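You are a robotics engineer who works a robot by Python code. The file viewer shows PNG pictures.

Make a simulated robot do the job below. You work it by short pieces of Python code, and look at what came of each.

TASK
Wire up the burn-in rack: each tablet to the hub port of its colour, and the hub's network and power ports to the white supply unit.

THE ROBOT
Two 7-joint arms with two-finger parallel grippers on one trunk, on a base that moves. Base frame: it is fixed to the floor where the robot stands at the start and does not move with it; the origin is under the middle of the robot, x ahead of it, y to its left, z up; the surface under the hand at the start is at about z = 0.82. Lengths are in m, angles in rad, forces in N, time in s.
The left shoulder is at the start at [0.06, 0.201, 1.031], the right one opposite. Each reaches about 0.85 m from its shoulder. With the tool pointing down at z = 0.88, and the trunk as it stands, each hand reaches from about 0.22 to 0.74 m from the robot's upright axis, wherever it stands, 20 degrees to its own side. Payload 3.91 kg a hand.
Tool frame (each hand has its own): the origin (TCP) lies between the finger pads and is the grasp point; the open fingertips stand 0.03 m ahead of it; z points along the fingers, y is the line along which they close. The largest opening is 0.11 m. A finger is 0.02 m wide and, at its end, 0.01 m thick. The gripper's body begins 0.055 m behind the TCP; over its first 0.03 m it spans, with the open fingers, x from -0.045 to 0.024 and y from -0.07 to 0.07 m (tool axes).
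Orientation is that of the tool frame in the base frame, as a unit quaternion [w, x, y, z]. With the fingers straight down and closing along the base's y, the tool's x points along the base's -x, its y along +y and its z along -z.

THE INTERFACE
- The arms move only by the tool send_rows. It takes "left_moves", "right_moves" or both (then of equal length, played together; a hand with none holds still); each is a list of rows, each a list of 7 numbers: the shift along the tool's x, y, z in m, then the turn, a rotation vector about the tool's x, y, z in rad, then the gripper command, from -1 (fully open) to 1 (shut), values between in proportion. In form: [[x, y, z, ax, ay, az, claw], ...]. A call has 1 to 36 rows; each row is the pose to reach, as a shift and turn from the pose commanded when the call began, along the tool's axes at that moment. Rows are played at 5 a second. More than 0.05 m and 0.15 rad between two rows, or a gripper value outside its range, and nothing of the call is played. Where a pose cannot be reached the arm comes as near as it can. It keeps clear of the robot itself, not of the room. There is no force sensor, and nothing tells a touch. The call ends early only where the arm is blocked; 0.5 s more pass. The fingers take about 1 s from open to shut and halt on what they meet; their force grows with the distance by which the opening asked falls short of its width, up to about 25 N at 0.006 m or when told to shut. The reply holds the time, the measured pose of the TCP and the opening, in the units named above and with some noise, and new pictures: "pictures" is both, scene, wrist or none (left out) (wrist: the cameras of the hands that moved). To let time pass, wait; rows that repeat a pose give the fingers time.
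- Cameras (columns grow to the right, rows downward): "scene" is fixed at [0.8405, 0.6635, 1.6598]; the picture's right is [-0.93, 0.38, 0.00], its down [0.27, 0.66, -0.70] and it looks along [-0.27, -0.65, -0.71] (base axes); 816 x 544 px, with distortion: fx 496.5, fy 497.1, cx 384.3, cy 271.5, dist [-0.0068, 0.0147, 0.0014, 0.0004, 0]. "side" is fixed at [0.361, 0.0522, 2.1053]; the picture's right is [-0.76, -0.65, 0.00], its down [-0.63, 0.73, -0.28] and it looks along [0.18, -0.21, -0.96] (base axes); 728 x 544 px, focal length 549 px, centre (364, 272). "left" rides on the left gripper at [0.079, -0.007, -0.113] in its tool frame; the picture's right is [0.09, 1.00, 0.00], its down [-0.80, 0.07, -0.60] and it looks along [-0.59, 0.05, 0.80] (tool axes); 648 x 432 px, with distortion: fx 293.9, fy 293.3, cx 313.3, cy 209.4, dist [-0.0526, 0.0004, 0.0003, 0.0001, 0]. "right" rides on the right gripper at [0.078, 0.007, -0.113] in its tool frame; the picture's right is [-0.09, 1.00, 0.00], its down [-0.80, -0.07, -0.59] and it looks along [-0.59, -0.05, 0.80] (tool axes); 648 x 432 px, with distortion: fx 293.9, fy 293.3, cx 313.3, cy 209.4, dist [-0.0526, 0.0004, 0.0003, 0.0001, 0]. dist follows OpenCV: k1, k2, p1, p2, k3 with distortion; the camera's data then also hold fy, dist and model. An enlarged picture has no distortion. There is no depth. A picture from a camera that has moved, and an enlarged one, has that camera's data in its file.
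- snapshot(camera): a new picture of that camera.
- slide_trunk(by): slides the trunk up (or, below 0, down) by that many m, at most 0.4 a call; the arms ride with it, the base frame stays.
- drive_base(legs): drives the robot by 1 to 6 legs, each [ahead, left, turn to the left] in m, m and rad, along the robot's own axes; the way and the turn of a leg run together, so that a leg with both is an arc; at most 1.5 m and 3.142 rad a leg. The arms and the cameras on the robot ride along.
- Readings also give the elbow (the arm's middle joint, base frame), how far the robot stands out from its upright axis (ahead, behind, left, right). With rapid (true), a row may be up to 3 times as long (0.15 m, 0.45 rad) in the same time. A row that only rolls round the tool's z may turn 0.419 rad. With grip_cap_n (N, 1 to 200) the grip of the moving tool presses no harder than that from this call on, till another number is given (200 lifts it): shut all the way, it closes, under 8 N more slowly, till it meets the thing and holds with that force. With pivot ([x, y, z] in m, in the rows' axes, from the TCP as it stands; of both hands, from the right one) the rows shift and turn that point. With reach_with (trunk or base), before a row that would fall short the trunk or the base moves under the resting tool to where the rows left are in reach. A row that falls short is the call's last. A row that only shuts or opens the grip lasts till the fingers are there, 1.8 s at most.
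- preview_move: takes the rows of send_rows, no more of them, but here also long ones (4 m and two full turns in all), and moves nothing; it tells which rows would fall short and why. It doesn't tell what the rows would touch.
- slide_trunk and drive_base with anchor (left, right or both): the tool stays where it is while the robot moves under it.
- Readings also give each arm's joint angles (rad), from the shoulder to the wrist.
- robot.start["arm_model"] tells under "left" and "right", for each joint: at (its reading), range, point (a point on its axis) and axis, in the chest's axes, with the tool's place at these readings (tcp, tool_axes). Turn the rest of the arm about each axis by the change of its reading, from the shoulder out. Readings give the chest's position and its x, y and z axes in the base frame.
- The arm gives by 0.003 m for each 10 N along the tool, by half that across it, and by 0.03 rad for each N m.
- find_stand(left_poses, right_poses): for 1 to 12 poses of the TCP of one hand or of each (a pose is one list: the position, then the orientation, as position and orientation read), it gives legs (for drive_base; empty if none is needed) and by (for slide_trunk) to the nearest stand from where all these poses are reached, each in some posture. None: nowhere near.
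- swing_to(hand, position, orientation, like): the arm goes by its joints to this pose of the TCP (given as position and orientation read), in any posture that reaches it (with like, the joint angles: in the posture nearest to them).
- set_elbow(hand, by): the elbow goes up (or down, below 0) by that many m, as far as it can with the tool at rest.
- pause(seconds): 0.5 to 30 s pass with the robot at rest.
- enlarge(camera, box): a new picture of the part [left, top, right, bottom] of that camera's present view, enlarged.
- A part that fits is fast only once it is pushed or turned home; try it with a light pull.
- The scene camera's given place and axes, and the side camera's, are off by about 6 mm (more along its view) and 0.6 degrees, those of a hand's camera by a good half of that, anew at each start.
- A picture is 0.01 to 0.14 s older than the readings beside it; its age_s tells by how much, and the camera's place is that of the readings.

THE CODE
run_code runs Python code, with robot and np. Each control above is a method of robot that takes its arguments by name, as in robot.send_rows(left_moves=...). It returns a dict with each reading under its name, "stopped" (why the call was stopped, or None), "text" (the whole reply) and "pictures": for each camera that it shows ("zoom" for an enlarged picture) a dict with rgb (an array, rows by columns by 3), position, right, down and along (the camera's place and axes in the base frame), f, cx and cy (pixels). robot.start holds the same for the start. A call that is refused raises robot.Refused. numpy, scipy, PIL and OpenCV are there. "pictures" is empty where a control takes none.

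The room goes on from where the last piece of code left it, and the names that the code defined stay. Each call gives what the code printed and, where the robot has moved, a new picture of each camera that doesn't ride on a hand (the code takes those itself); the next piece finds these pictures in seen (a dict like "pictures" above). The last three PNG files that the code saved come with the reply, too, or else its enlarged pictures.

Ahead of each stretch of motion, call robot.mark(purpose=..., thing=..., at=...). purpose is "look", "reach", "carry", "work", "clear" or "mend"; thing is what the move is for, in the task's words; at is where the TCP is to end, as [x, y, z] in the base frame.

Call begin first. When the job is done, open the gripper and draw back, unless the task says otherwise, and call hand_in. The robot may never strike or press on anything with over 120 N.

Request:
begin()

```text
The code runs in /workdir/runs/start0.
time_s: 0.0
left_position: [0.3562, 0.1235, 1.1706]
left_orientation: [-0.001, 0.0, 1.0, 0.0]
left_grip_width: 0.1099
left_joint angles: [-0.56, 0.126, 0.019, 1.566, -0.295, 1.646, 0.585]
left_elbow: [0.0958, 0.2955, 1.3535]
right_position: [0.3846, -0.2238, 1.1461]
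right_orientation: [0.0, 0.001, 1.0, 0.0]
right_grip_width: 0.1099
right_joint angles: [-0.002, 0.079, 0.29, 1.583, -0.356, 1.588, 0.305]
right_elbow: [0.0878, -0.3195, 1.3496]
trunk travel left (down, up): [-0.475, 0.115]
robot x, y, heading: [-0.0033, -0.0004, -0.003]
stands out: [0.432, 0.287, 0.371, 0.388]
chest position: [0.0003, -0.0008, 1.0307]
chest axes: [[1.0, 0.0, -0.0012], [0.0, 1.0, 0.0002], [0.0012, -0.0002, 1.0]]
at 0 s; pictures: scene, side
```

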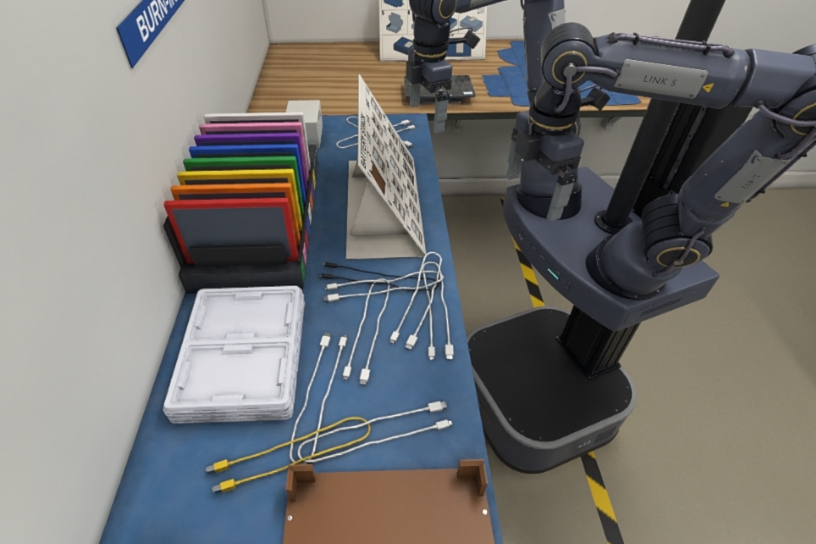

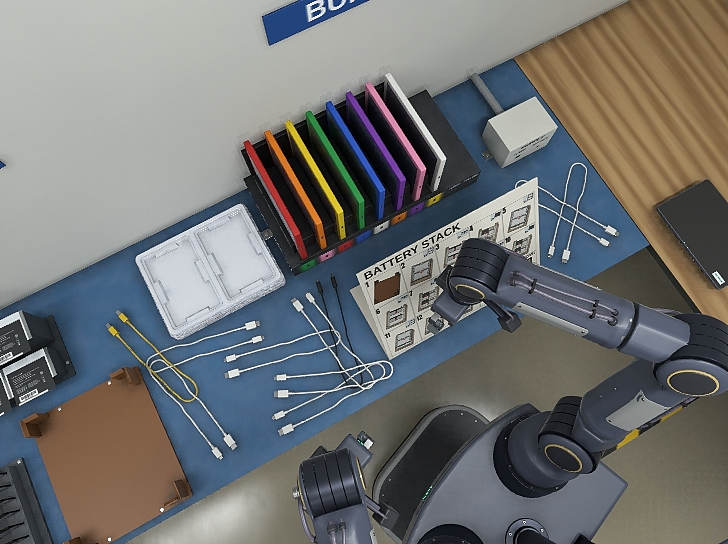

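```python
import numpy as np, cv2, json
from PIL import Image
print(robot.start.keys())
print(robot.start['text'] if 'text' in robot.start else '')
for k,v in robot.start['pictures'].items():
    print(k,{a:(b if a!='rgb' else b.shape) for a,b in v.items()})
print(robot.start['arm_model'])
r=robot.enlarge(camera='side',box=[230,60,490,290])
r=robot.enlarge(camera='side',box=[450,60,650,290])
r=robot.enlarge(camera='side',box=[200,260,420,460])
```

```text
dict_keys(['stopped', 'text', 'time_s', 'left_position', 'left_orientation', 'left_grip_width', 'left_joint angles', 'left_elbow', 'right_position', 'right_orientation', 'right_grip_width', 'right_joint angles', 'right_elbow', 'trunk travel left (down, up)', 'robot x, y, heading', 'stands out', 'chest position', 'chest axes', 'pictures', 'arm_model'])
time_s: 0.0
left_position: [0.3562, 0.1235, 1.1706]
left_orientation: [-0.001, 0.0, 1.0, 0.0]
left_grip_width: 0.1099
left_joint angles: [-0.56, 0.126, 0.019, 1.566, -0.295, 1.646, 0.585]
left_elbow: [0.0958, 0.2955, 1.3535]
right_position: [0.3846, -0.2238, 1.1461]
right_orientation: [0.0, 0.001, 1.0, 0.0]
right_grip_width: 0.1099
right_joint angles: [-0.002, 0.079, 0.29, 1.583, -0.356, 1.588, 0.305]
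right_elbow: [0.0878, -0.3195, 1.3496]
trunk travel left (down, up): [-0.475, 0.115]
robot x, y, heading: [-0.0033, -0.0004, -0.003]
stands out: [0.432, 0.287, 0.371, 0.388]
chest position: [0.0003, -0.0008, 1.0307]
chest axes: [[1.0, 0.0, -0.0012], [0.0, 1.0, 0.0002], [0.0012, -0.0002, 1.0]]
scene {'position': array([0.8405, 0.6635, 1.6598]), 'right': array([-0.9254,  0.3789,  0.    ]), 'down': array([ 0.2696,  0.6585, -0.7026]), 'along': array([-0.2662, -0.6502, -0.7116]), 'f': 496.5, 'cx': 384.3, 'cy': 271.5, 'fy': 497.1, 'dist': array([-0.0068,  0.0147,  0.0014,  0.0004,  0.    ]), 'model': 'radial', 'age_s': 0.056, 'rgb': (544, 816, 3)}
right {'position': array([ 0.3092, -0.2156,  1.2606]), 'right': array([8.98e-02, 9.96e-01, 8.00e-04]), 'down': array([ 0.8014, -0.0728,  0.5937]), 'along': array([ 0.5914, -0.0527, -0.8047]), 'f': 293.9, 'cx': 313.3, 'cy': 209.4, 'fy': 293.3, 'dist': array([-0.0526,  0.0004,  0.0003,  0.0001,  0.    ]), 'model': 'radial', 'age_s': 0.021, 'rgb': (432, 648, 3)}
left {'position': array([0.2779, 0.1179, 1.2839]), 'right': array([-8.750e-02,  9.962e-01,  7.000e-04]), 'down': array([0.8007, 0.0699, 0.5949]), 'along': array([ 0.5926,  0.0526, -0.8038]), 'f': 293.9, 'cx': 313.3, 'cy': 209.4, 'fy': 293.3, 'dist': array([-0.0526,  0.0004,  0.0003,  0.0001,  0.    ]), 'model': 'radial', 'age_s': 0.046, 'rgb': (432, 648, 3)}
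side {'position': array([0.361 , 0.0522, 2.1053]), 'right': array([-0.7589, -0.6512,  0.    ]), 'down': array([-0.6255,  0.7289, -0.2783]), 'along': array([ 0.1812, -0.2112, -0.9605]), 'f': 548.7, 'cx': 364.0, 'cy': 272.0, 'age_s': 0.097, 'rgb': (544, 728, 3)}
{'left': {'at': [-0.55973, 0.12514, 0.01885, 1.56521, -0.29461, 1.64515, 0.58538], 'range': [[-2.25147, 2.25147], [-1.46608, 2.05949], [-2.56563, 2.56563], [0.03491, 2.6529], [-2.86234, 2.86234], [-2.00713, 2.00713], [-3.00197, 3.00197]], 'point': [[0.059, 0.1464, -0.1509], [0.0588, 0.2016, 0.0003], [0.0694, 0.2298, 0.0971], [0.0941, 0.2956, 0.323], [0.1771, 0.2406, 0.3305], [0.3535, 0.1237, 0.3465], [0.3536, 0.1237, 0.2765]], 'axis': [[-0.0011, 0.3431, 0.9393], [0.5313, 0.796, -0.2901], [-0.1046, -0.2782, -0.9548], [0.547, 0.7857, -0.2889], [-0.8311, 0.551, -0.0753], [0.5525, 0.8335, 0.0007], [-0.0013, 0.0, 1.0]], 'slides': [False, False, False, False, False, False, False], 'tcp': [0.3537, 0.1237, 0.1415], 'tool_axes': [[-1.0, -0.0001, -0.0013], [-0.0001, 1.0, 0.0], [0.0013, 0.0, -1.0]]}, 'right': {'at': [-0.00244, 0.07767, 0.28903, 1.58214, -0.35692, 1.5879, 0.30543], 'range': [[-2.25147, 2.25147], [-1.46608, 2.05949], [-2.56563, 2.56563], [0.03491, 2.6529], [-2.86234, 2.86234], [-2.00713, 2.00713], [-3.00197, 3.00197]], 'point': [[0.059, -0.146, -0.1509], [0.0588, -0.2012, 0.0003], [0.0665, -0.2358, 0.0953], [0.0846, -0.3166, 0.317], [0.1799, -0.2867, 0.3189], [0.3823, -0.2232, 0.3229], [0.3824, -0.2232, 0.2529]], 'axis': [[0.0011, 0.3427, -0.9395], [-0.0028, 0.9394, 0.3427], [0.0765, -0.3415, 0.9368], [-0.2869, 0.8923, 0.3487], [0.954, 0.2993, 0.0191], [-0.2993, 0.9542, -0.0006], [0.0021, 0.0, -1.0]], 'slides': [False, False, False, False, False, False, False], 'tcp': [0.3827, -0.2233, 0.1179], 'tool_axes': [[-1.0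, 0.0015, -0.0021], [0.0015, 1.0, 0.0], [0.0021, 0.0, -1.0]]}}
at 0 s; pictures: 002_zoom.png, 003_zoom.png, 004_zoom.png
```

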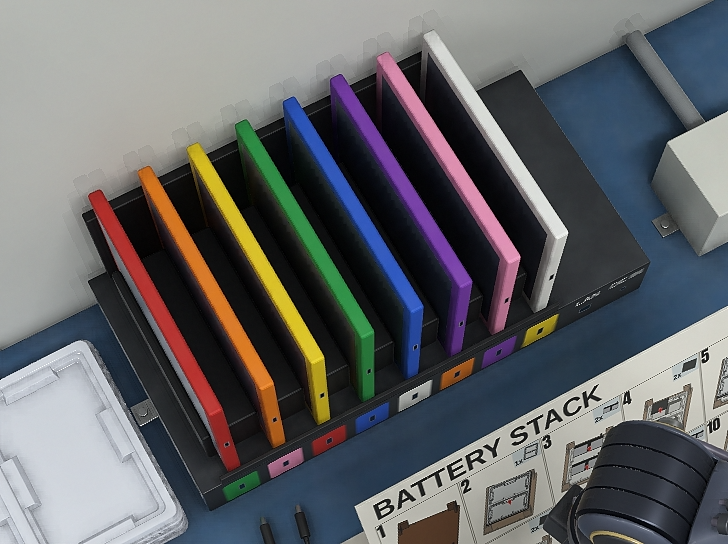

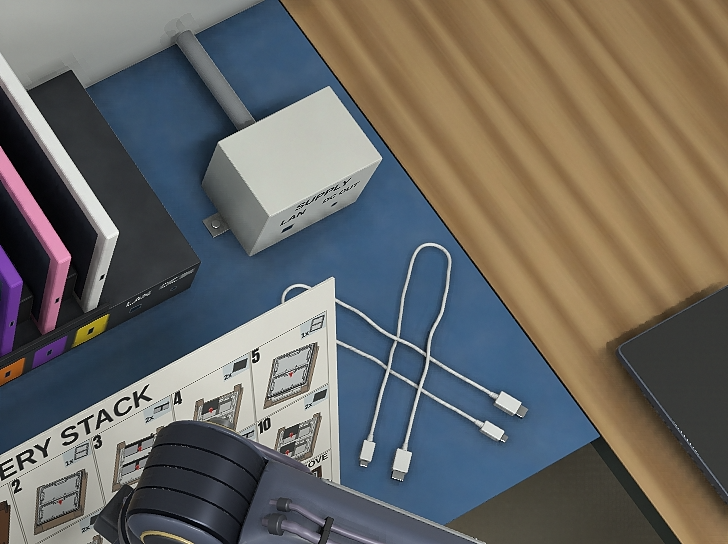

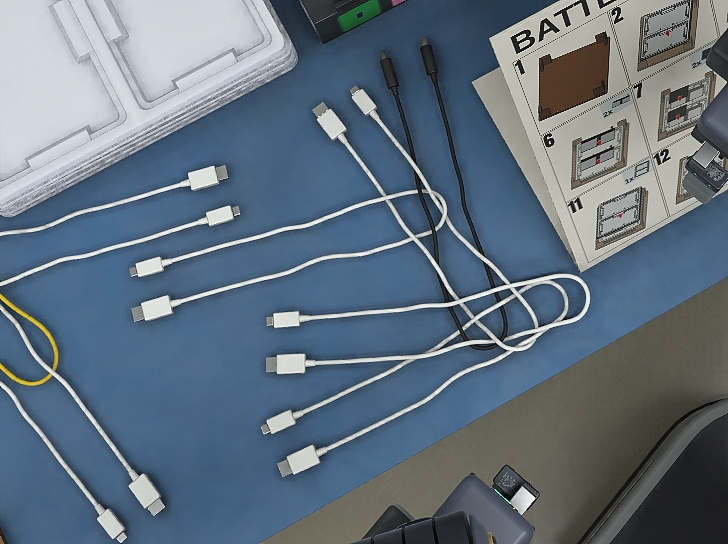

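```python
import os
def save(p,name):
    Image.fromarray(p['rgb'] if isinstance(p,dict) else p).save(name)
a=robot.snapshot(camera='left'); b=robot.snapshot(camera='right')
print(a['pictures'].keys())
save(a['pictures']['left'],'l0.png'); save(b['pictures']['right'],'r0.png')
r=robot.enlarge(camera='scene',box=[150,80,450,300])
print({k:v for k,v in r['pictures']['zoom'].items() if k!='rgb'}, r['pictures']['zoom']['rgb'].shape)
save(r['pictures']['zoom'],'z0.png')
print(os.getcwd(), os.listdir('.'))
```

```text
dict_keys(['left'])
{'position': array([0.8405, 0.6635, 1.6598]), 'right': array([-0.9254,  0.3789,  0.    ]), 'down': array([ 0.2696,  0.6585, -0.7026]), 'along': array([-0.2662, -0.6502, -0.7116]), 'f': 1220.7, 'cx': 615.8, 'cy': 471.8, 'age_s': 0.056} (542, 816, 3)
/workdir/runs/start0 ['now.json', '.link', '.new', '.mark', 'z0.png', '.shown', 'l0.png', 'printed.txt', 'pics', 'r0.png']
at 0 s; pictures: l0.png, r0.png, z0.png
```

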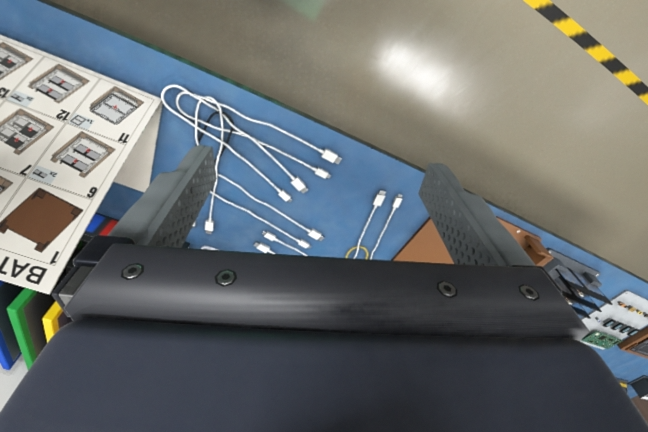

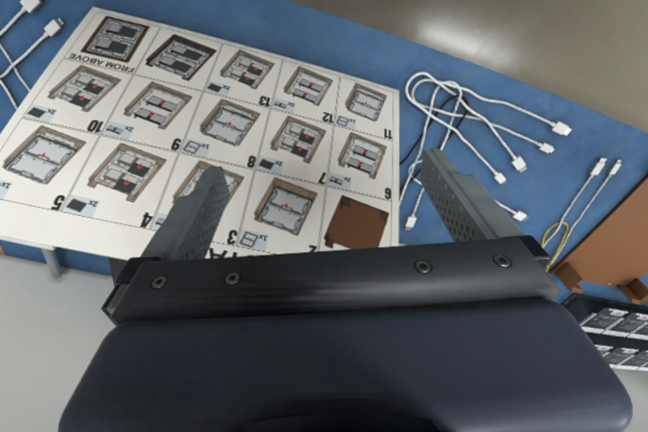

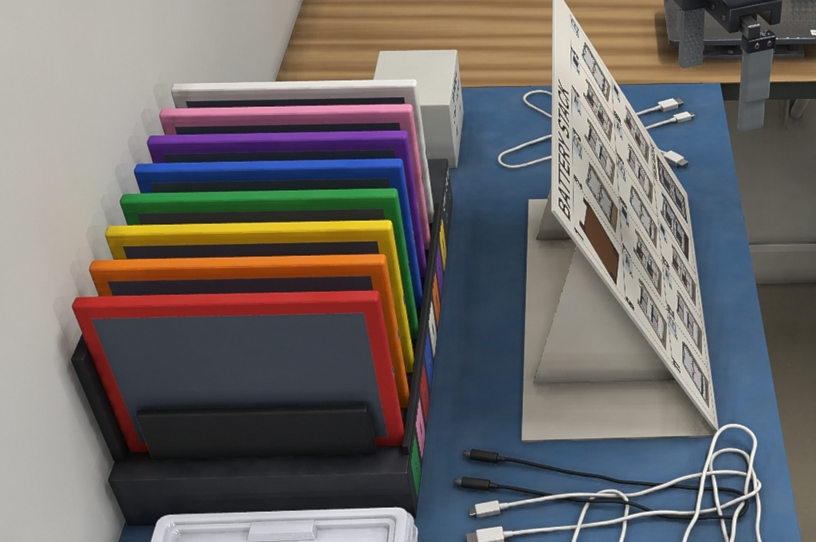

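```python
Z={}
def zoom(cam,box,name=None):
    r=robot.enlarge(camera=cam,box=[int(round(b)) for b in box]); p=r['pictures']['zoom']
    if name: Z[name]=p; save(p,name+'.png')
    return p
zoom('side',[285,195,405,285],'s1')
zoom('side',[375,150,495,240],'s2')
zoom('side',[460,95,580,185],'s3')
```

```text
at 0 s; pictures: s1.png, s2.png, s3.png
```

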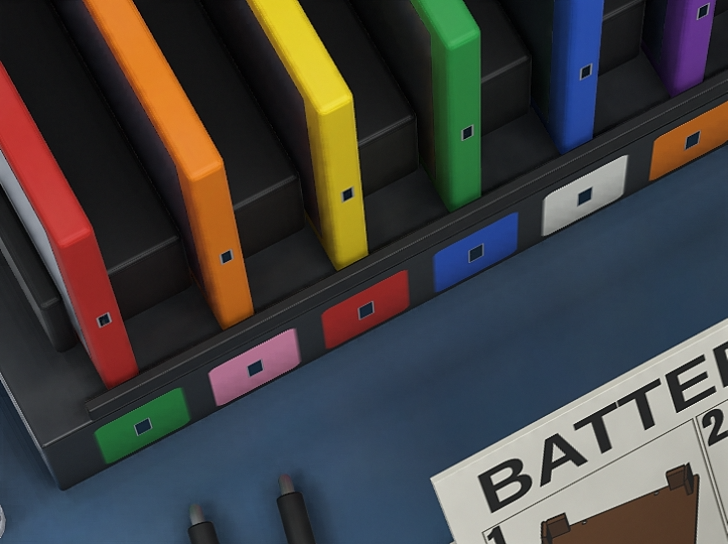

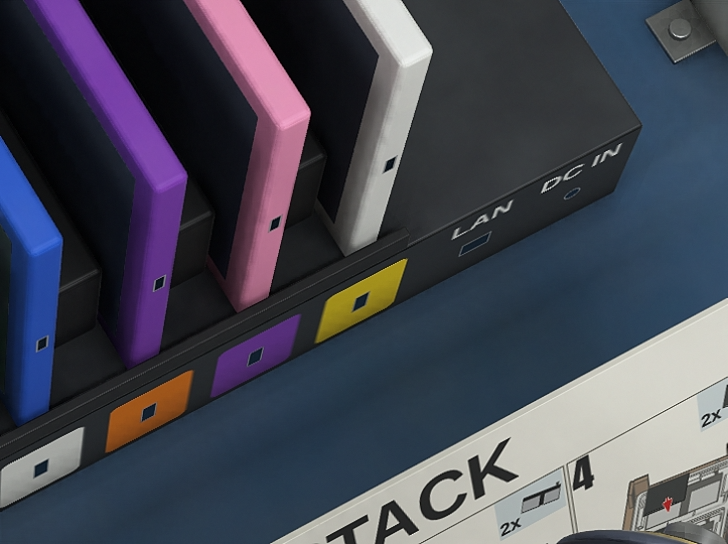

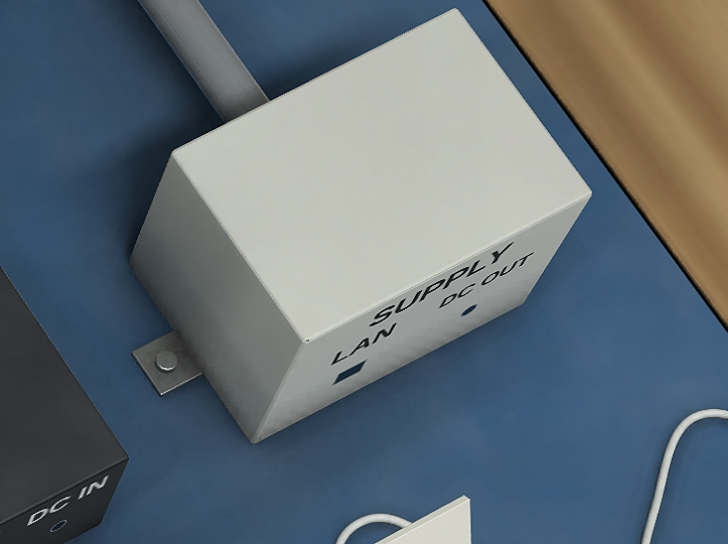

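```python
np.set_printoptions(precision=4,suppress=True,linewidth=160)
def ray(p,uv):
    u,v=uv
    fx=p['f']; fy=p.get('fy',fx)
    if 'dist' in p and p['dist'] is not None:
        K=np.array([[fx,0,p['cx']],[0,fy,p['cy']],[0,0,1.]])
        x,y=cv2.undistortPoints(np.array([[[u,v]]],float),K,np.array(p['dist'],float))[0,0]
    else:
        x,y=(u-p['cx'])/fx,(v-p['cy'])/fy
    d=x*np.array(p['right'])+y*np.array(p['down'])+np.array(p['along'])
    return np.array(p['position'],float),d/np.linalg.norm(d)
def proj(p,X):
    X=np.atleast_2d(X)-np.array(p['position'])
    R=np.array([p['right'],p['down'],p['along']]); c=X@R.T
    x,y=c[:,0]/c[:,2],c[:,1]/c[:,2]
    fx=p['f']; fy=p.get('fy',fx)
    if 'dist' in p and p['dist'] is not None:
        k1,k2,p1,p2,k3=p['dist']; r2=x*x+y*y; s=1+k1*r2+k2*r2*r2+k3*r2**3
        x,y=x*s+2*p1*x*y+p2*(r2+2*x*x), y*s+p1*(r2+2*y*y)+2*p2*x*y
    return np.squeeze(np.stack([fx*x+p['cx'],fy*y+p['cy']],1))
def onz(p,uv,z):
    o,d=ray(p,uv); return o+d*(z-o[2])/d[2]
def onplane(p,uv,P,n):
    o,d=ray(p,uv); return o+d*np.dot(P-o,n)/np.dot(d,n)
def tri(*obs):
    A=np.zeros((3,3));b=np.zeros(3);R=[]
    for p,uv in obs:
        o,d=ray(p,uv); M=np.eye(3)-np.outer(d,d); A+=M;b+=M@o;R.append((o,M))
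    X=np.linalg.solve(A,b)
    return X,[round(float(np.linalg.norm(M@(X-o))),4) for o,M in R]
S0=robot.start['pictures']['side']; C0=robot.start['pictures']['scene']
zoom('scene',[255,205,375,295],'c1')
zoom('scene',[250,85,385,175],'c2')
zoom('scene',[310,230,470,400],'c3')
```

```text
at 0 s; pictures: c1.png, c2.png, c3.png
```

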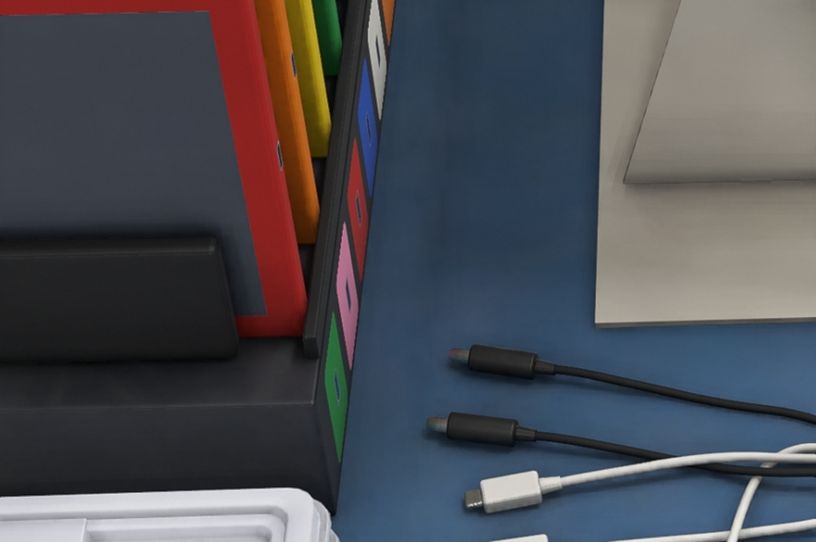

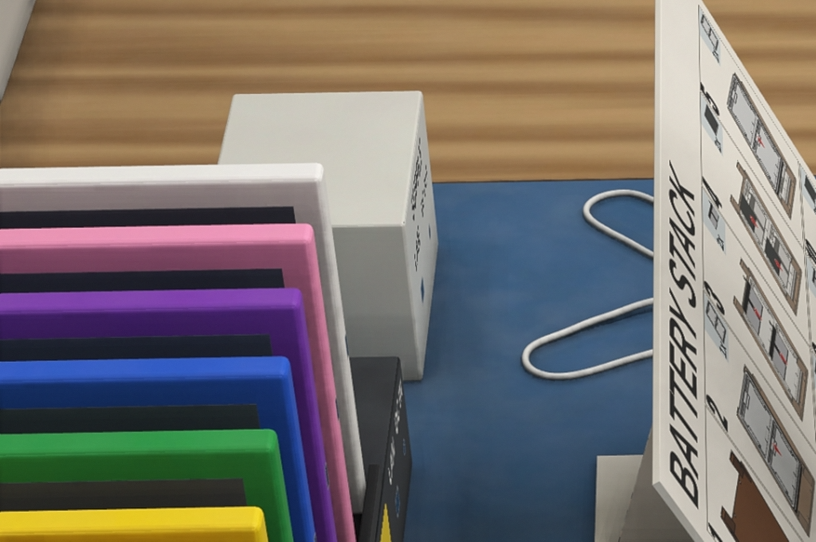

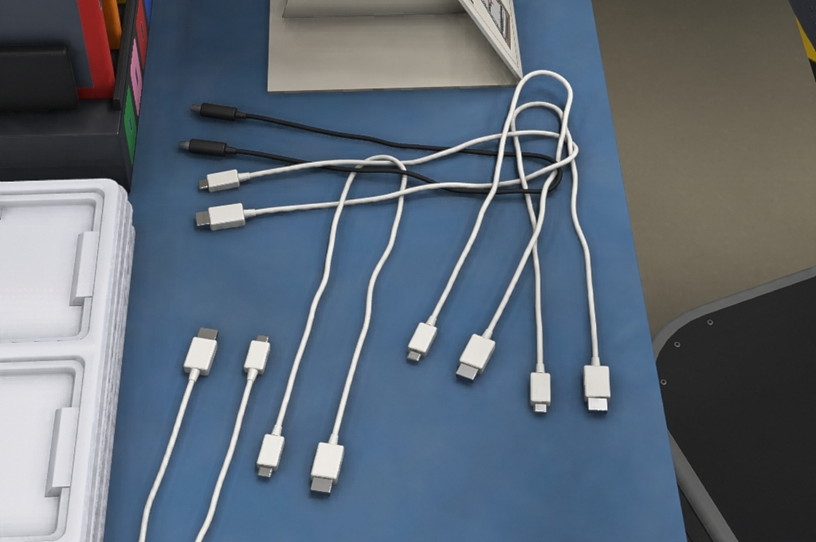

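```python
s1,s2,s3,c1,c2,c3,z0=[Z.get(k) for k in ['s1','s2','s3','c1','c2','c3','z0']]
z0=zoom('scene',[150,80,450,300])
pts={'hub green':((s1,(143,426)),(c1,(336.5,390))),
'hub pink':((s1,(255,368)),(c1,(347.5,297))),
'hub red':((s1,(366,310)),(c1,(358,209))),
'hub blue':((s1,(476,253)),(c1,(368,127))),
'hub white':((s1,(585,197)),(c1,(378,50))),
'tab red':((s1,(104,320)),(c1,(280,154))),
'tab orange':((s1,(226,257)),(c1,(294,65))),
'hub corner top':((s1,(44,446)),(c1,(313,402))),
'hub corner bot':((s1,(62,489)),(c1,(336,510))),
'dc1 tip':((s1,(284,475)),(c1,(450,355))),
'dc2 tip':((s1,(195,504)),(c1,(428,424))),
'hub far top':((s2,(641,126)),(c2,(400,358))),
'hub lan':((s2,(475,244)),(c2,(397,503))),
'hub dc':((s2,(572,194)),(c2,(406,447))),
'sup lan':((s3,(348,372)),(c2,(422,291))),
'sup dc':((s3,(469,310)),(c2,(430,232))),
'sup top near':((s3,(307,341)),(c2,(403,226))),
'sup top far':((s3,(592,193)),(c2,(421,91))),
'sup bot near':((s3,(254,443)),(c2,(422,379))),
'card top near':((s1,(432,479)),(z0,(552,207))),
'card top far':((s3,(467,497)),(C0,(359.5,75))),
'card bot near':((S0,(389,359)),(z0,(717,428))),
'card base near':((S0,(350,291)),(z0,(523,439))),
'red top front':((s1,(75,232)),(z0,(378,295))),
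}
P={}
for k,v in pts.items():
    X,e=tri(*v); P[k]=X; print(k,X,e)
```

```text
hub green [ 0.7086 -0.1493  0.8528] [0.0003, 0.0003]
hub pink [ 0.6908 -0.1958  0.8544] [0.0004, 0.0004]
hub red [ 0.673  -0.2423  0.8561] [0.0004, 0.0004]
hub blue [ 0.6552 -0.2887  0.8573] [0.0005, 0.0005]
hub white [ 0.6373 -0.335   0.8582] [0.0005, 0.0005]
tab red [ 0.7139 -0.151   0.971 ] [0.0008, 0.0008]
tab orange [ 0.6965 -0.1976  0.9709] [0.0007, 0.0007]
hub corner top [ 0.7233 -0.1136  0.8854] [0.0006, 0.0006]
hub corner bot [ 0.7223 -0.1127  0.828 ] [0.0001, 0.0001]
dc1 tip [ 0.6582 -0.1745  0.83  ] [0.0, 0.0]
dc2 tip [ 0.6773 -0.1424  0.8288] [0.0001, 0.0001]
hub far top [ 0.5407 -0.5935  0.8927] [0.0003, 0.0003]
hub lan [ 0.5656 -0.5257  0.8579] [0.0002, 0.0002]
hub dc [ 0.5486 -0.5682  0.8596] [0.0002, 0.0002]
sup lan [ 0.4996 -0.7005  0.863 ] [0.0002, 0.0002]
sup dc [ 0.4781 -0.7561  0.8638] [0.0003, 0.0003]
sup top near [ 0.514  -0.6668  0.9197] [0.0001, 0.0001]
sup top far [ 0.4659 -0.792   0.9241] [0.0001, 0.0001]
sup bot near [ 0.5132 -0.6652  0.8342] [0.0002, 0.0002]
card top near [ 0.5607 -0.1574  1.0946] [0.0008, 0.0008]
card top far [ 0.4158 -0.5475  1.0961] [0.0005, 0.0005]
card bot near [ 0.4199 -0.1051  0.8394] [0.0011, 0.0011]
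card base near [ 0.5967 -0.1707  0.8299] [0.0006, 0.0006]
red top front [ 0.7162 -0.1527  1.0525] [0.0002, 0.0002]
at 0 s; pictures: 014_zoom.png
```

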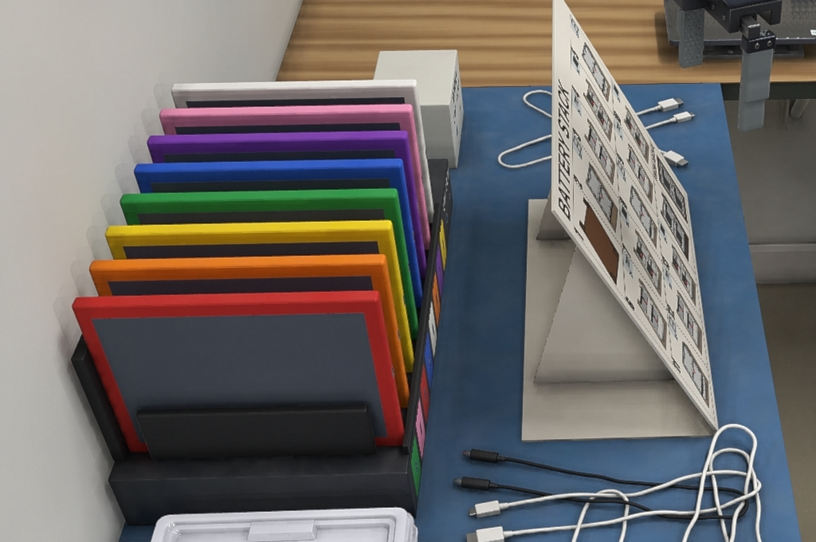

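```python
d=P['hub corner top']-P['hub far top']; TH=-np.arctan2(d[0],d[1]); print(np.degrees(TH))
U=np.array([np.cos(TH),np.sin(TH),0]); V=np.array([-np.sin(TH),np.cos(TH),0]); W=np.array([0,0,1.])
RB=np.stack([U,V,W],1)
def toB(X): return np.asarray(X)@RB
def frB(b): return np.asarray(b)@RB.T
for k,X in P.items(): print(k,toB(X))
def ortho(p,u0,u1,v0,v1,z,res=0.002,grid=0.1):
    # picture: up = +u, left = +v
    us=np.arange(u1,u0,-res); vs=np.arange(v1,v0,-res)
    VV,UU=np.meshgrid(vs,us); B=np.stack([UU.ravel(),VV.ravel(),np.full(UU.size,z)],1)
    uv=proj(p,frB(B)).astype(np.float32)
    im=cv2.remap(p['rgb'],uv[:,0].reshape(UU.shape),uv[:,1].reshape(UU.shape),cv2.INTER_CUBIC)
    if grid:
        for g in np.arange(np.ceil(u0/grid)*grid,u1,grid):
            r=int(round((u1-g)/res)); 
            for gv in np.arange(np.ceil(v0/grid)*grid,v1,grid):
                c=int(round((v1-gv)/res)); cv2.drawMarker(im,(c,r),(255,0,0),cv2.MARKER_CROSS,5,1)
            cv2.putText(im,'%.2f'%g,(2,r),0,0.35,(255,255,0),1)
        for gv in np.arange(np.ceil(v0/grid)*grid,v1,grid):
            c=int(round((v1-gv)/res)); cv2.putText(im,'%.2f'%gv,(c-14,10),0,0.35,(255,255,0),1)
    return im
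save(ortho(S0,-0.1,1.05,-1.3,1.0,0.827),'o1.png')
save(ortho(C0,-0.4,1.05,-1.6,1.0,0.827),'o2.png')
```

```text
-20.83229225947837
hub green [0.7154 0.1124 0.8528]
hub pink [0.7153 0.0626 0.8544]
hub red [0.7152 0.0129 0.8561]
hub blue [ 0.7151 -0.0368  0.8573]
hub white [ 0.7148 -0.0864  0.8582]
tab red [0.721  0.1127 0.971 ]
tab orange [0.7212 0.063  0.9709]
hub corner top [0.7164 0.1511 0.8854]
hub corner bot [0.7151 0.1516 0.828 ]
dc1 tip [0.6772 0.071  0.83  ]
dc2 tip [0.6836 0.1077 0.8288]
hub far top [ 0.7164 -0.3624  0.8927]
hub lan [ 0.7156 -0.2901  0.8579]
hub dc [ 0.7148 -0.336   0.8596]
sup lan [ 0.716 -0.477  0.863]
sup dc [ 0.7157 -0.5366  0.8638]
sup top near [ 0.7175 -0.4404  0.9197]
sup top far [ 0.7171 -0.5746  0.9241]
sup bot near [ 0.7162 -0.4392  0.8342]
card top near [0.58   0.0523 1.0946]
card top far [ 0.5833 -0.3638  1.0961]
card bot near [0.4298 0.0511 0.8394]
card base near [0.6184 0.0526 0.8299]
red top front [0.7237 0.112  1.0525]
at 0 s; pictures: o1.png, o2.png
```

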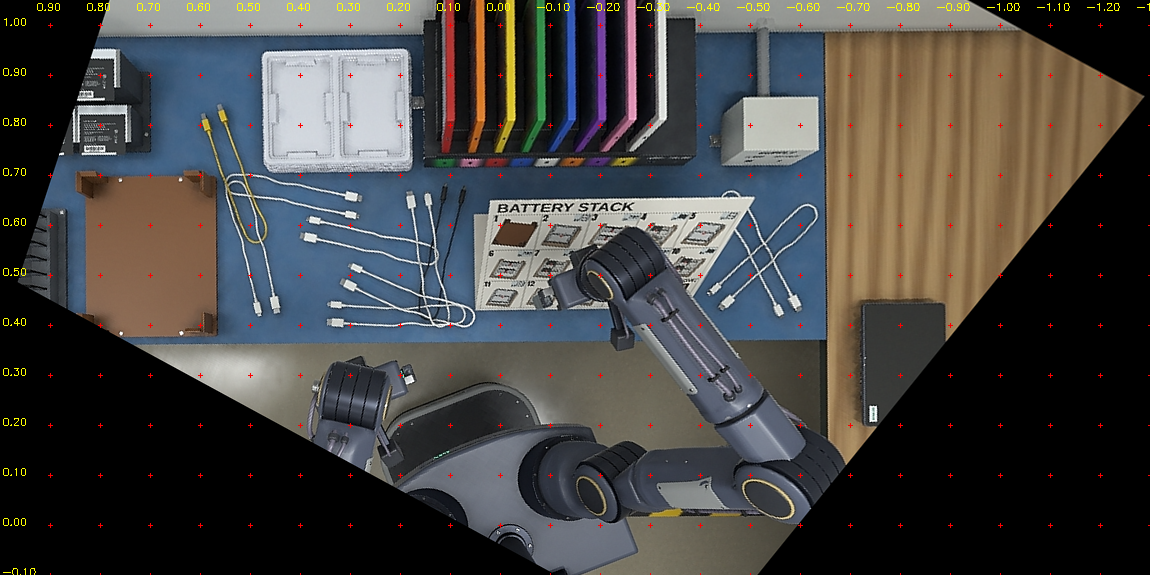

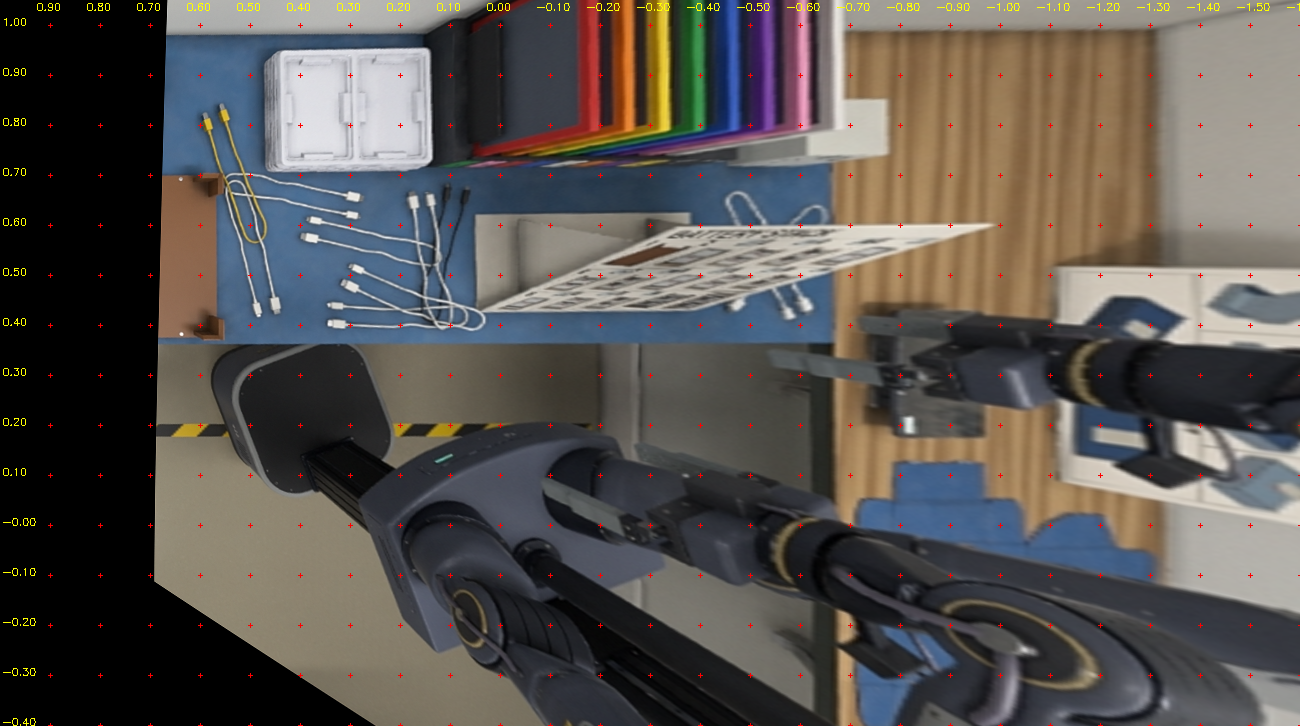

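```python
zoom('scene',[470,10,690,230],'g1')
zoom('scene',[385,0,525,140],'g2')
zoom('side',[410,220,600,360],'g3')
```

```text
at 0 s; pictures: g1.png, g2.png, g3.png
```

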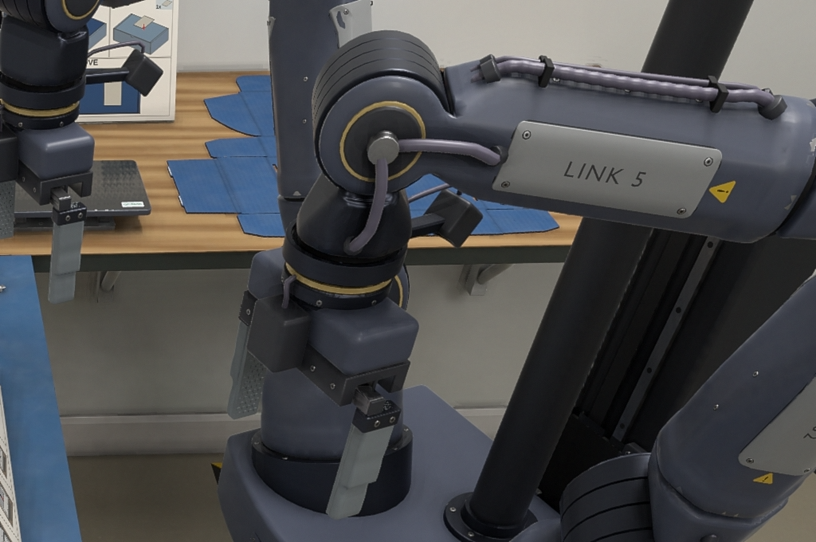

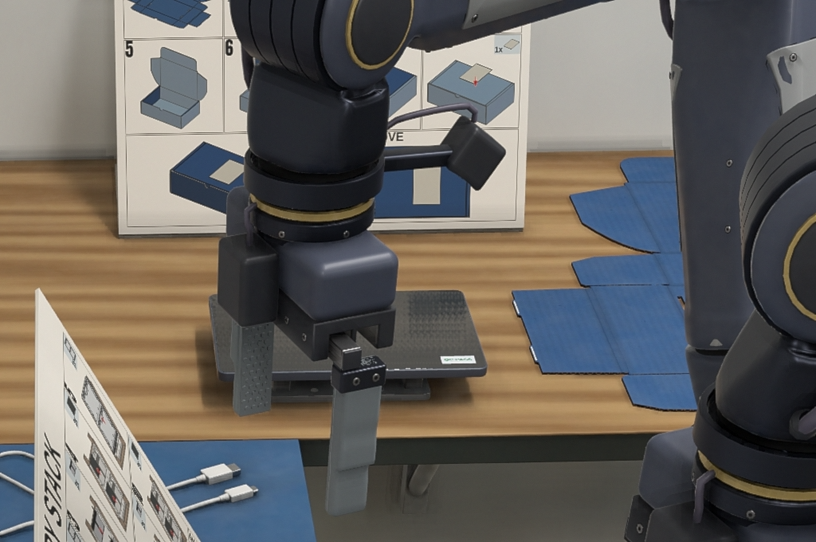

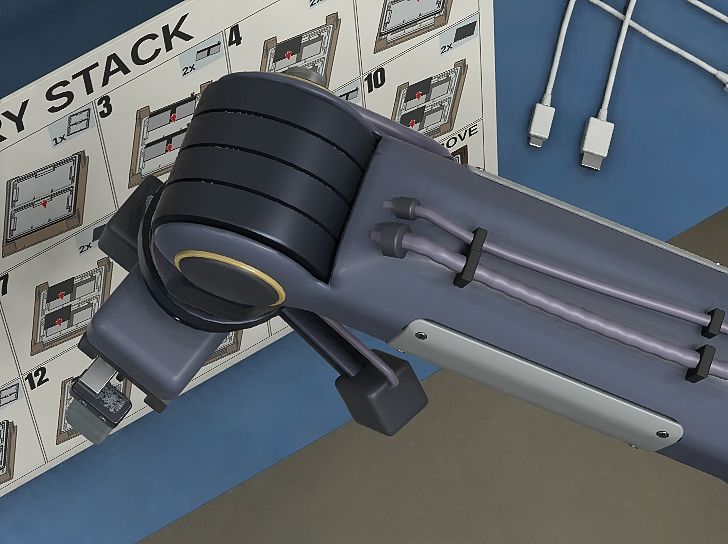

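```python
SIZE={'scene':(816,544),'side':(728,544),'left':(648,432),'right':(648,432)}
def plane_view(cam,O,ex,ey,wx,wy,res,mag=6,fix=None):
    """picture of the plane through O: columns along ex, rows along ey, size wx by wy (m), stitched from enlargements"""
    full=robot.snapshot(camera=cam)['pictures'][cam]
    if fix: full=fix(cam,full)
    xs=np.arange(-wx/2,wx/2,res); ys=np.arange(-wy/2,wy/2,res)
    XX,YY=np.meshgrid(xs,ys); X=O+XX.reshape(-1,1)*ex+YY.reshape(-1,1)*ey
    uv=proj(full,X); Wd,Ht=SIZE[cam]
    out=np.zeros((XX.size,3),np.uint8); done=np.zeros(XX.size,bool)
    ok=(uv[:,0]>0)&(uv[:,0]<Wd)&(uv[:,1]>0)&(uv[:,1]<Ht)
    if not ok.any(): return out.reshape(XX.shape+(3,))
    tw,th=Wd/mag,Ht/mag
    lo=uv[ok].min(0)-2; hi=uv[ok].max(0)+2
    for x0 in np.arange(lo[0],hi[0],tw*0.88):
        for y0 in np.arange(lo[1],hi[1],th*0.88):
            a=min(max(x0,0),Wd-tw); b=min(max(y0,0),Ht-th)
            m=ok&~done&(uv[:,0]>=a-3)&(uv[:,0]<=a+tw+3)&(uv[:,1]>=b-3)&(uv[:,1]<=b+th+3)
            if not m.any(): continue
            p=zoom(cam,[a,b,a+tw,b+th])
            if fix: p=fix(cam,p)
            q=np.atleast_2d(proj(p,X)).astype(np.float32); h,w=p['rgb'].shape[:2]
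            m=~done&(q[:,0]>=0.5)&(q[:,0]<w-1.5)&(q[:,1]>=0.5)&(q[:,1]<h-1.5)
            im=cv2.remap(p['rgb'],q[:,0].reshape(XX.shape),q[:,1].reshape(XX.shape),cv2.INTER_LINEAR).reshape(-1,3)
            out[m]=im[m]; done|=m
    return out.reshape(XX.shape+(3,))
def topmap(cam,u0,u1,v0,v1,z,res,grid=0.05,mag=6,fix=None):
    im=plane_view(cam,frB([(u0+u1)/2,(v0+v1)/2,z]),-V,-U,v1-v0,u1-u0,res,mag,fix).copy()
    if grid:
        for g in np.arange(np.ceil(u0/grid)*grid,u1,grid):
            r=int(round((u1-g)/res)); cv2.putText(im,'%.2f'%g,(2,r+4),0,0.38,(255,255,0),1)
            for gv in np.arange(np.ceil(v0/grid)*grid,v1,grid):
                cv2.drawMarker(im,(int(round((v1-gv)/res)),r),(255,0,0),cv2.MARKER_CROSS,5,1)
        for gv in np.arange(np.ceil(v0/grid)*grid,v1,grid):
            cv2.putText(im,'%.2f'%gv,(int(round((v1-gv)/res))-14,10),0,0.38,(255,255,0),1)
    return im
import time;t=time.time()
save(topmap('side',0.36,0.86,0.02,0.64,0.831,0.0005),'m1.png')
save(topmap('scene',0.36,0.86,0.02,0.64,0.831,0.0005),'m2.png')
print(time.time()-t)
```

```text
42.13093328475952
at 0 s; pictures: m1.png, m2.png
```

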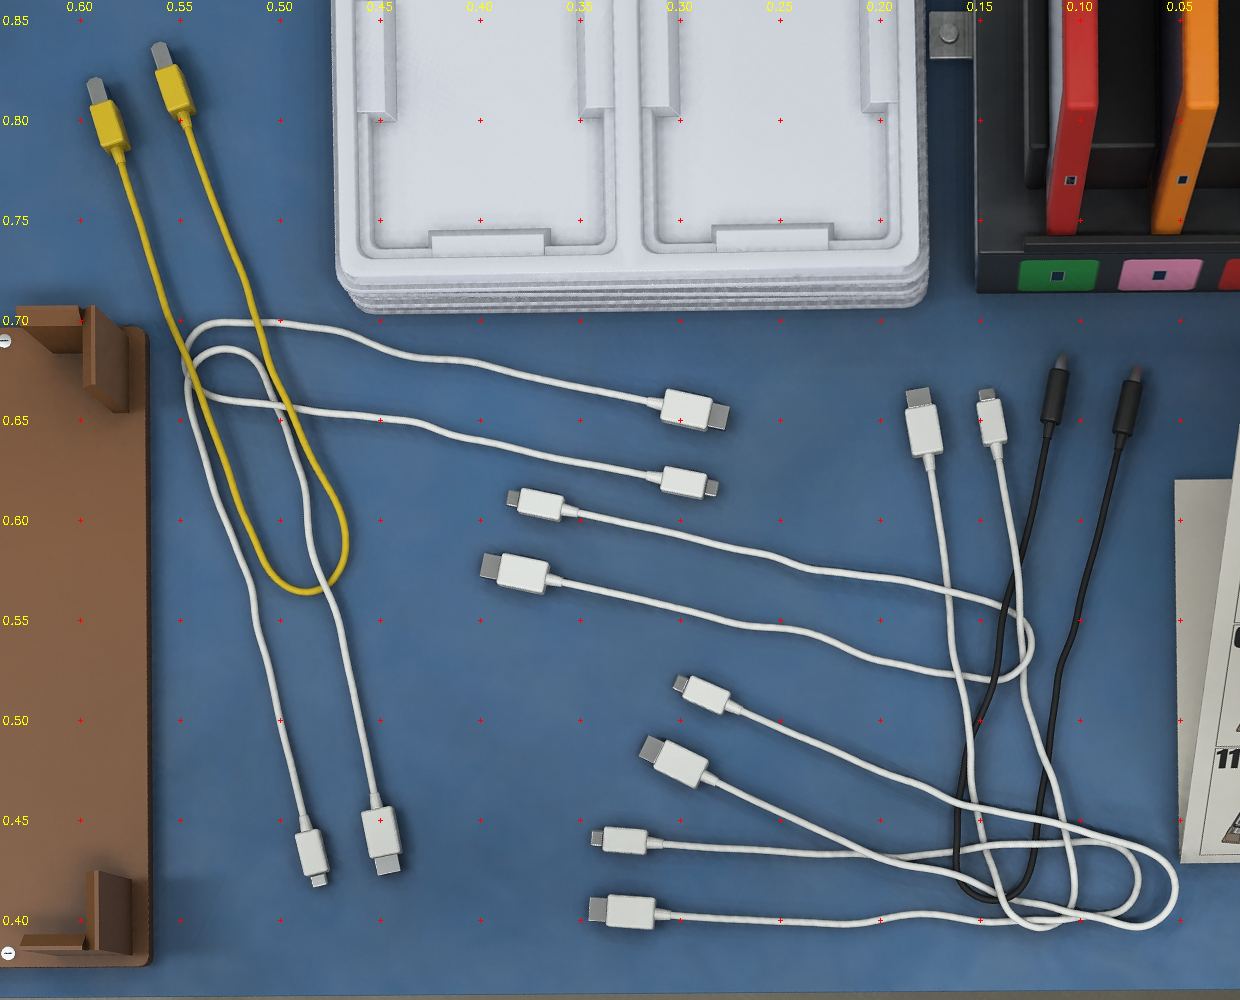

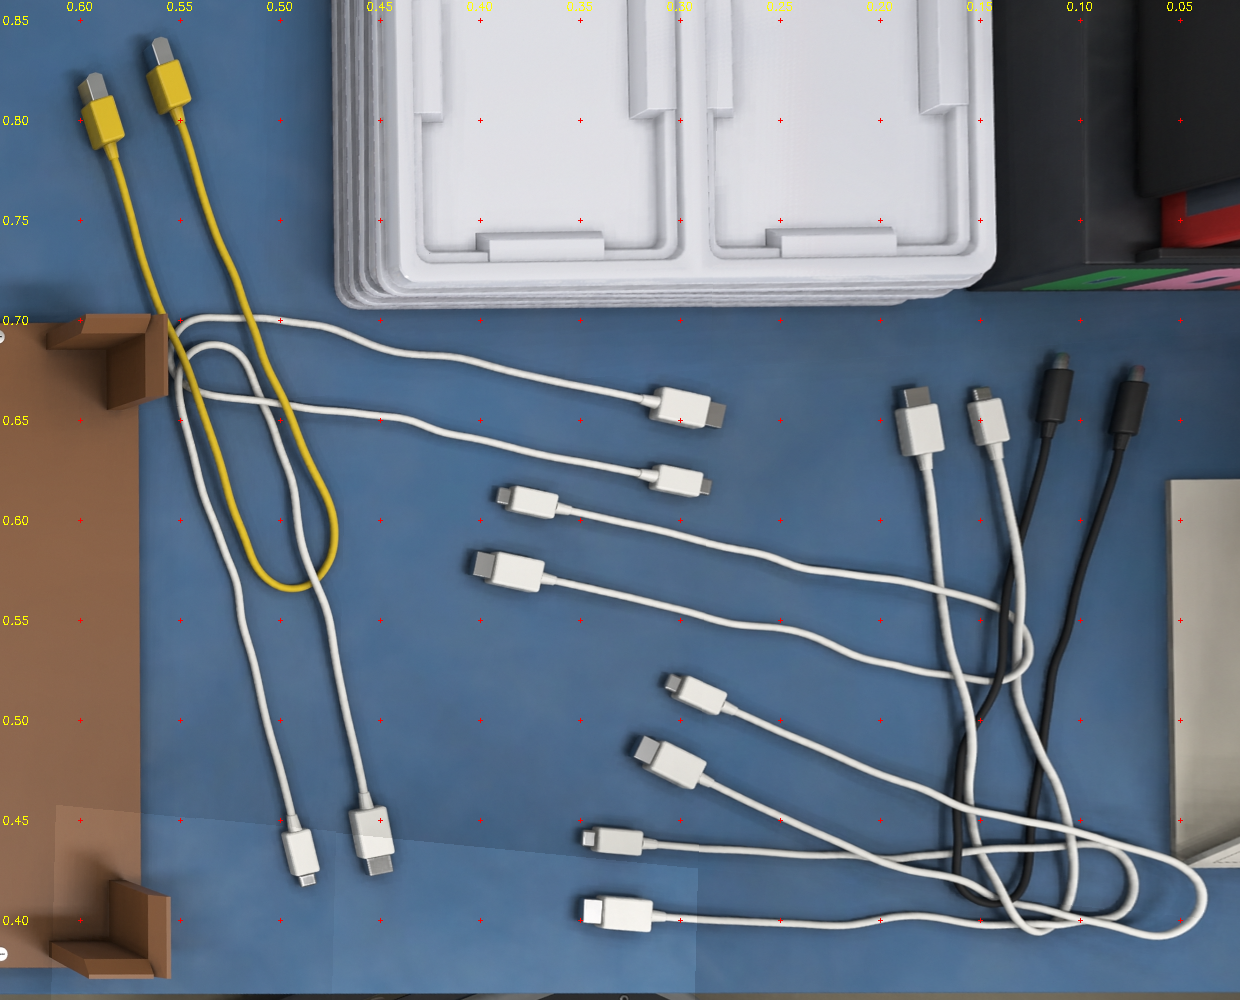

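```python
def zoomat(cam,X,mag=6,name=None,full=None,crop=None,fix=None):
    if full is None: full=robot.snapshot(camera=cam)['pictures'][cam]
    if fix: full=fix(cam,full)
    c=proj(full,X); Wd,Ht=SIZE[cam]; tw,th=Wd/mag,Ht/mag
    a=min(max(c[0]-tw/2,0),Wd-tw); b=min(max(c[1]-th/2,0),Ht-th)
    p=zoom(cam,[a,b,a+tw,b+th],name)
    return fix(cam,p) if fix else p
zoomat('scene',frB([0.81,0.57,0.83]),12,'e1')
zoomat('side',frB([0.81,0.57,0.83]),12,'e2')
save(topmap('side',0.36,0.76,-0.68,-0.26,0.835,0.0005),'m3.png')
```

```text
at 0 s; pictures: e1.png, e2.png, m3.png
```

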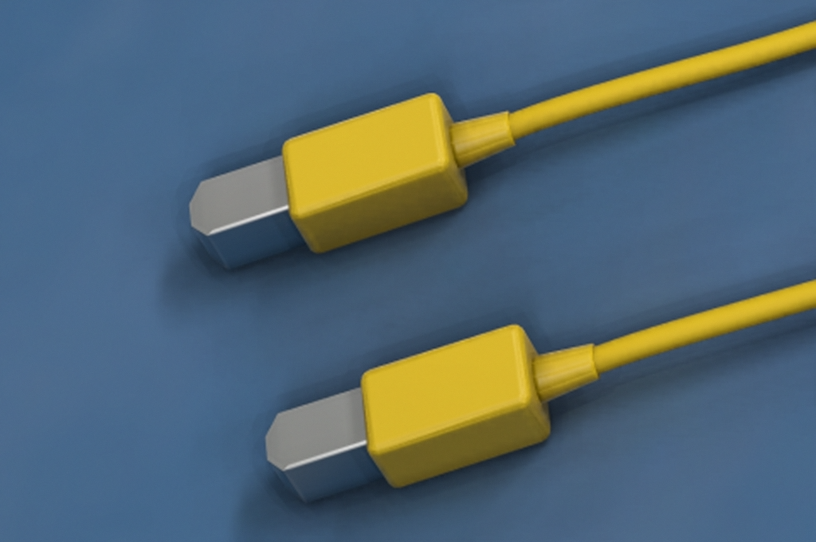

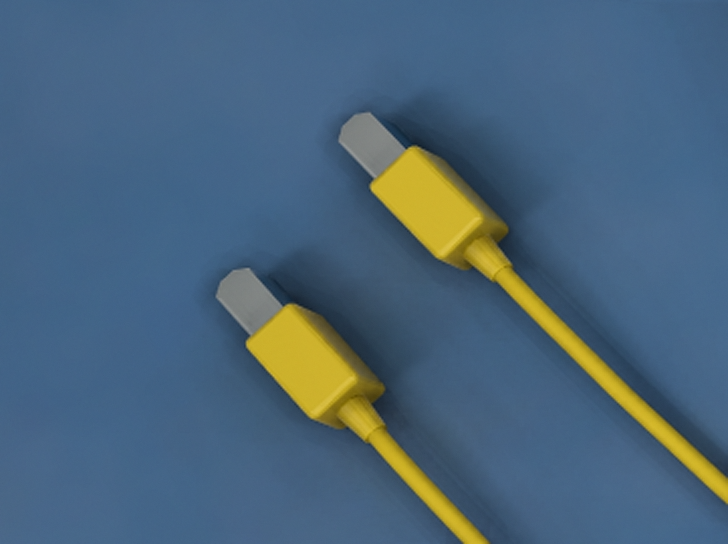

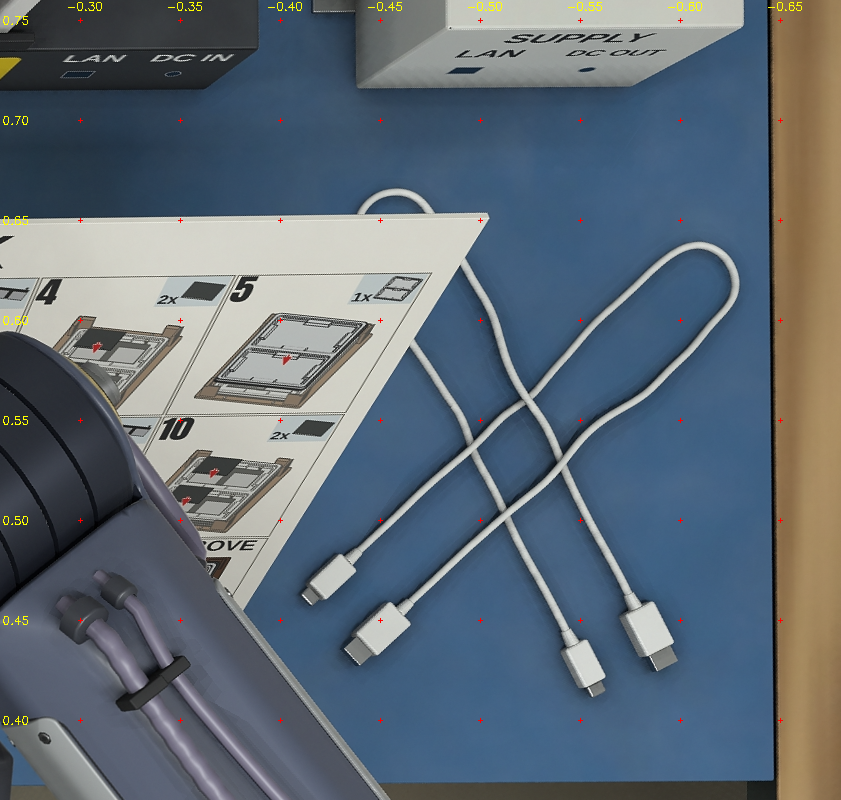

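```python
e1,e2=Z['e1'],Z['e2']
def T(a,b):
    X,e=tri((e1,a),(e2,b)); return toB(X),e
# near plug: top face corners, bottom corners
q={'top front L':((368,428),(247,343)),'top front R':((362,373),(289,304)),'top rear R':((521,325),(355,376)),'top rear L':((534,379),(318,420)),
   'bot rear L':((550,438),(340,430)),'shell top L':((284,470),(218,302)),'shell top R':((280,413),(248,270)),'relief end':((597,361),(377,434))}
for k,(a,b) in q.items(): print(k,*T(a,b))
im=plane_view('side',frB([0.7155,-0.40,0.87]),-V,-W,0.36,0.11,0.0003); save(im,'f1.png')
im=plane_view('side',frB([0.7155,0.02,0.86]),-V,-W,0.28,0.08,0.00025); save(im,'f2.png')
im=plane_view('side',frB([0.721,0.02,0.97]),-V,-W,0.28,0.06,0.00025); save(im,'f3.png')
```

```text
top front L [0.807  0.5936 0.835 ] [0.0018, 0.0018]
top front R [0.811  0.5847 0.8318] [0.0013, 0.0013]
top rear R [0.791  0.5786 0.8319] [0.0007, 0.0007]
top rear L [0.7862 0.5872 0.8343] [0.0015, 0.0015]
bot rear L [0.7875 0.5891 0.819 ] [0.001, 0.001]
shell top L [0.8189 0.5972 0.8304] [0.0017, 0.0017]
shell top R [0.8214 0.5896 0.8309] [0.0012, 0.0012]
relief end [0.7811 0.5811 0.8251] [0.001, 0.001]
at 0 s; pictures: f1.png, f2.png, f3.png
```

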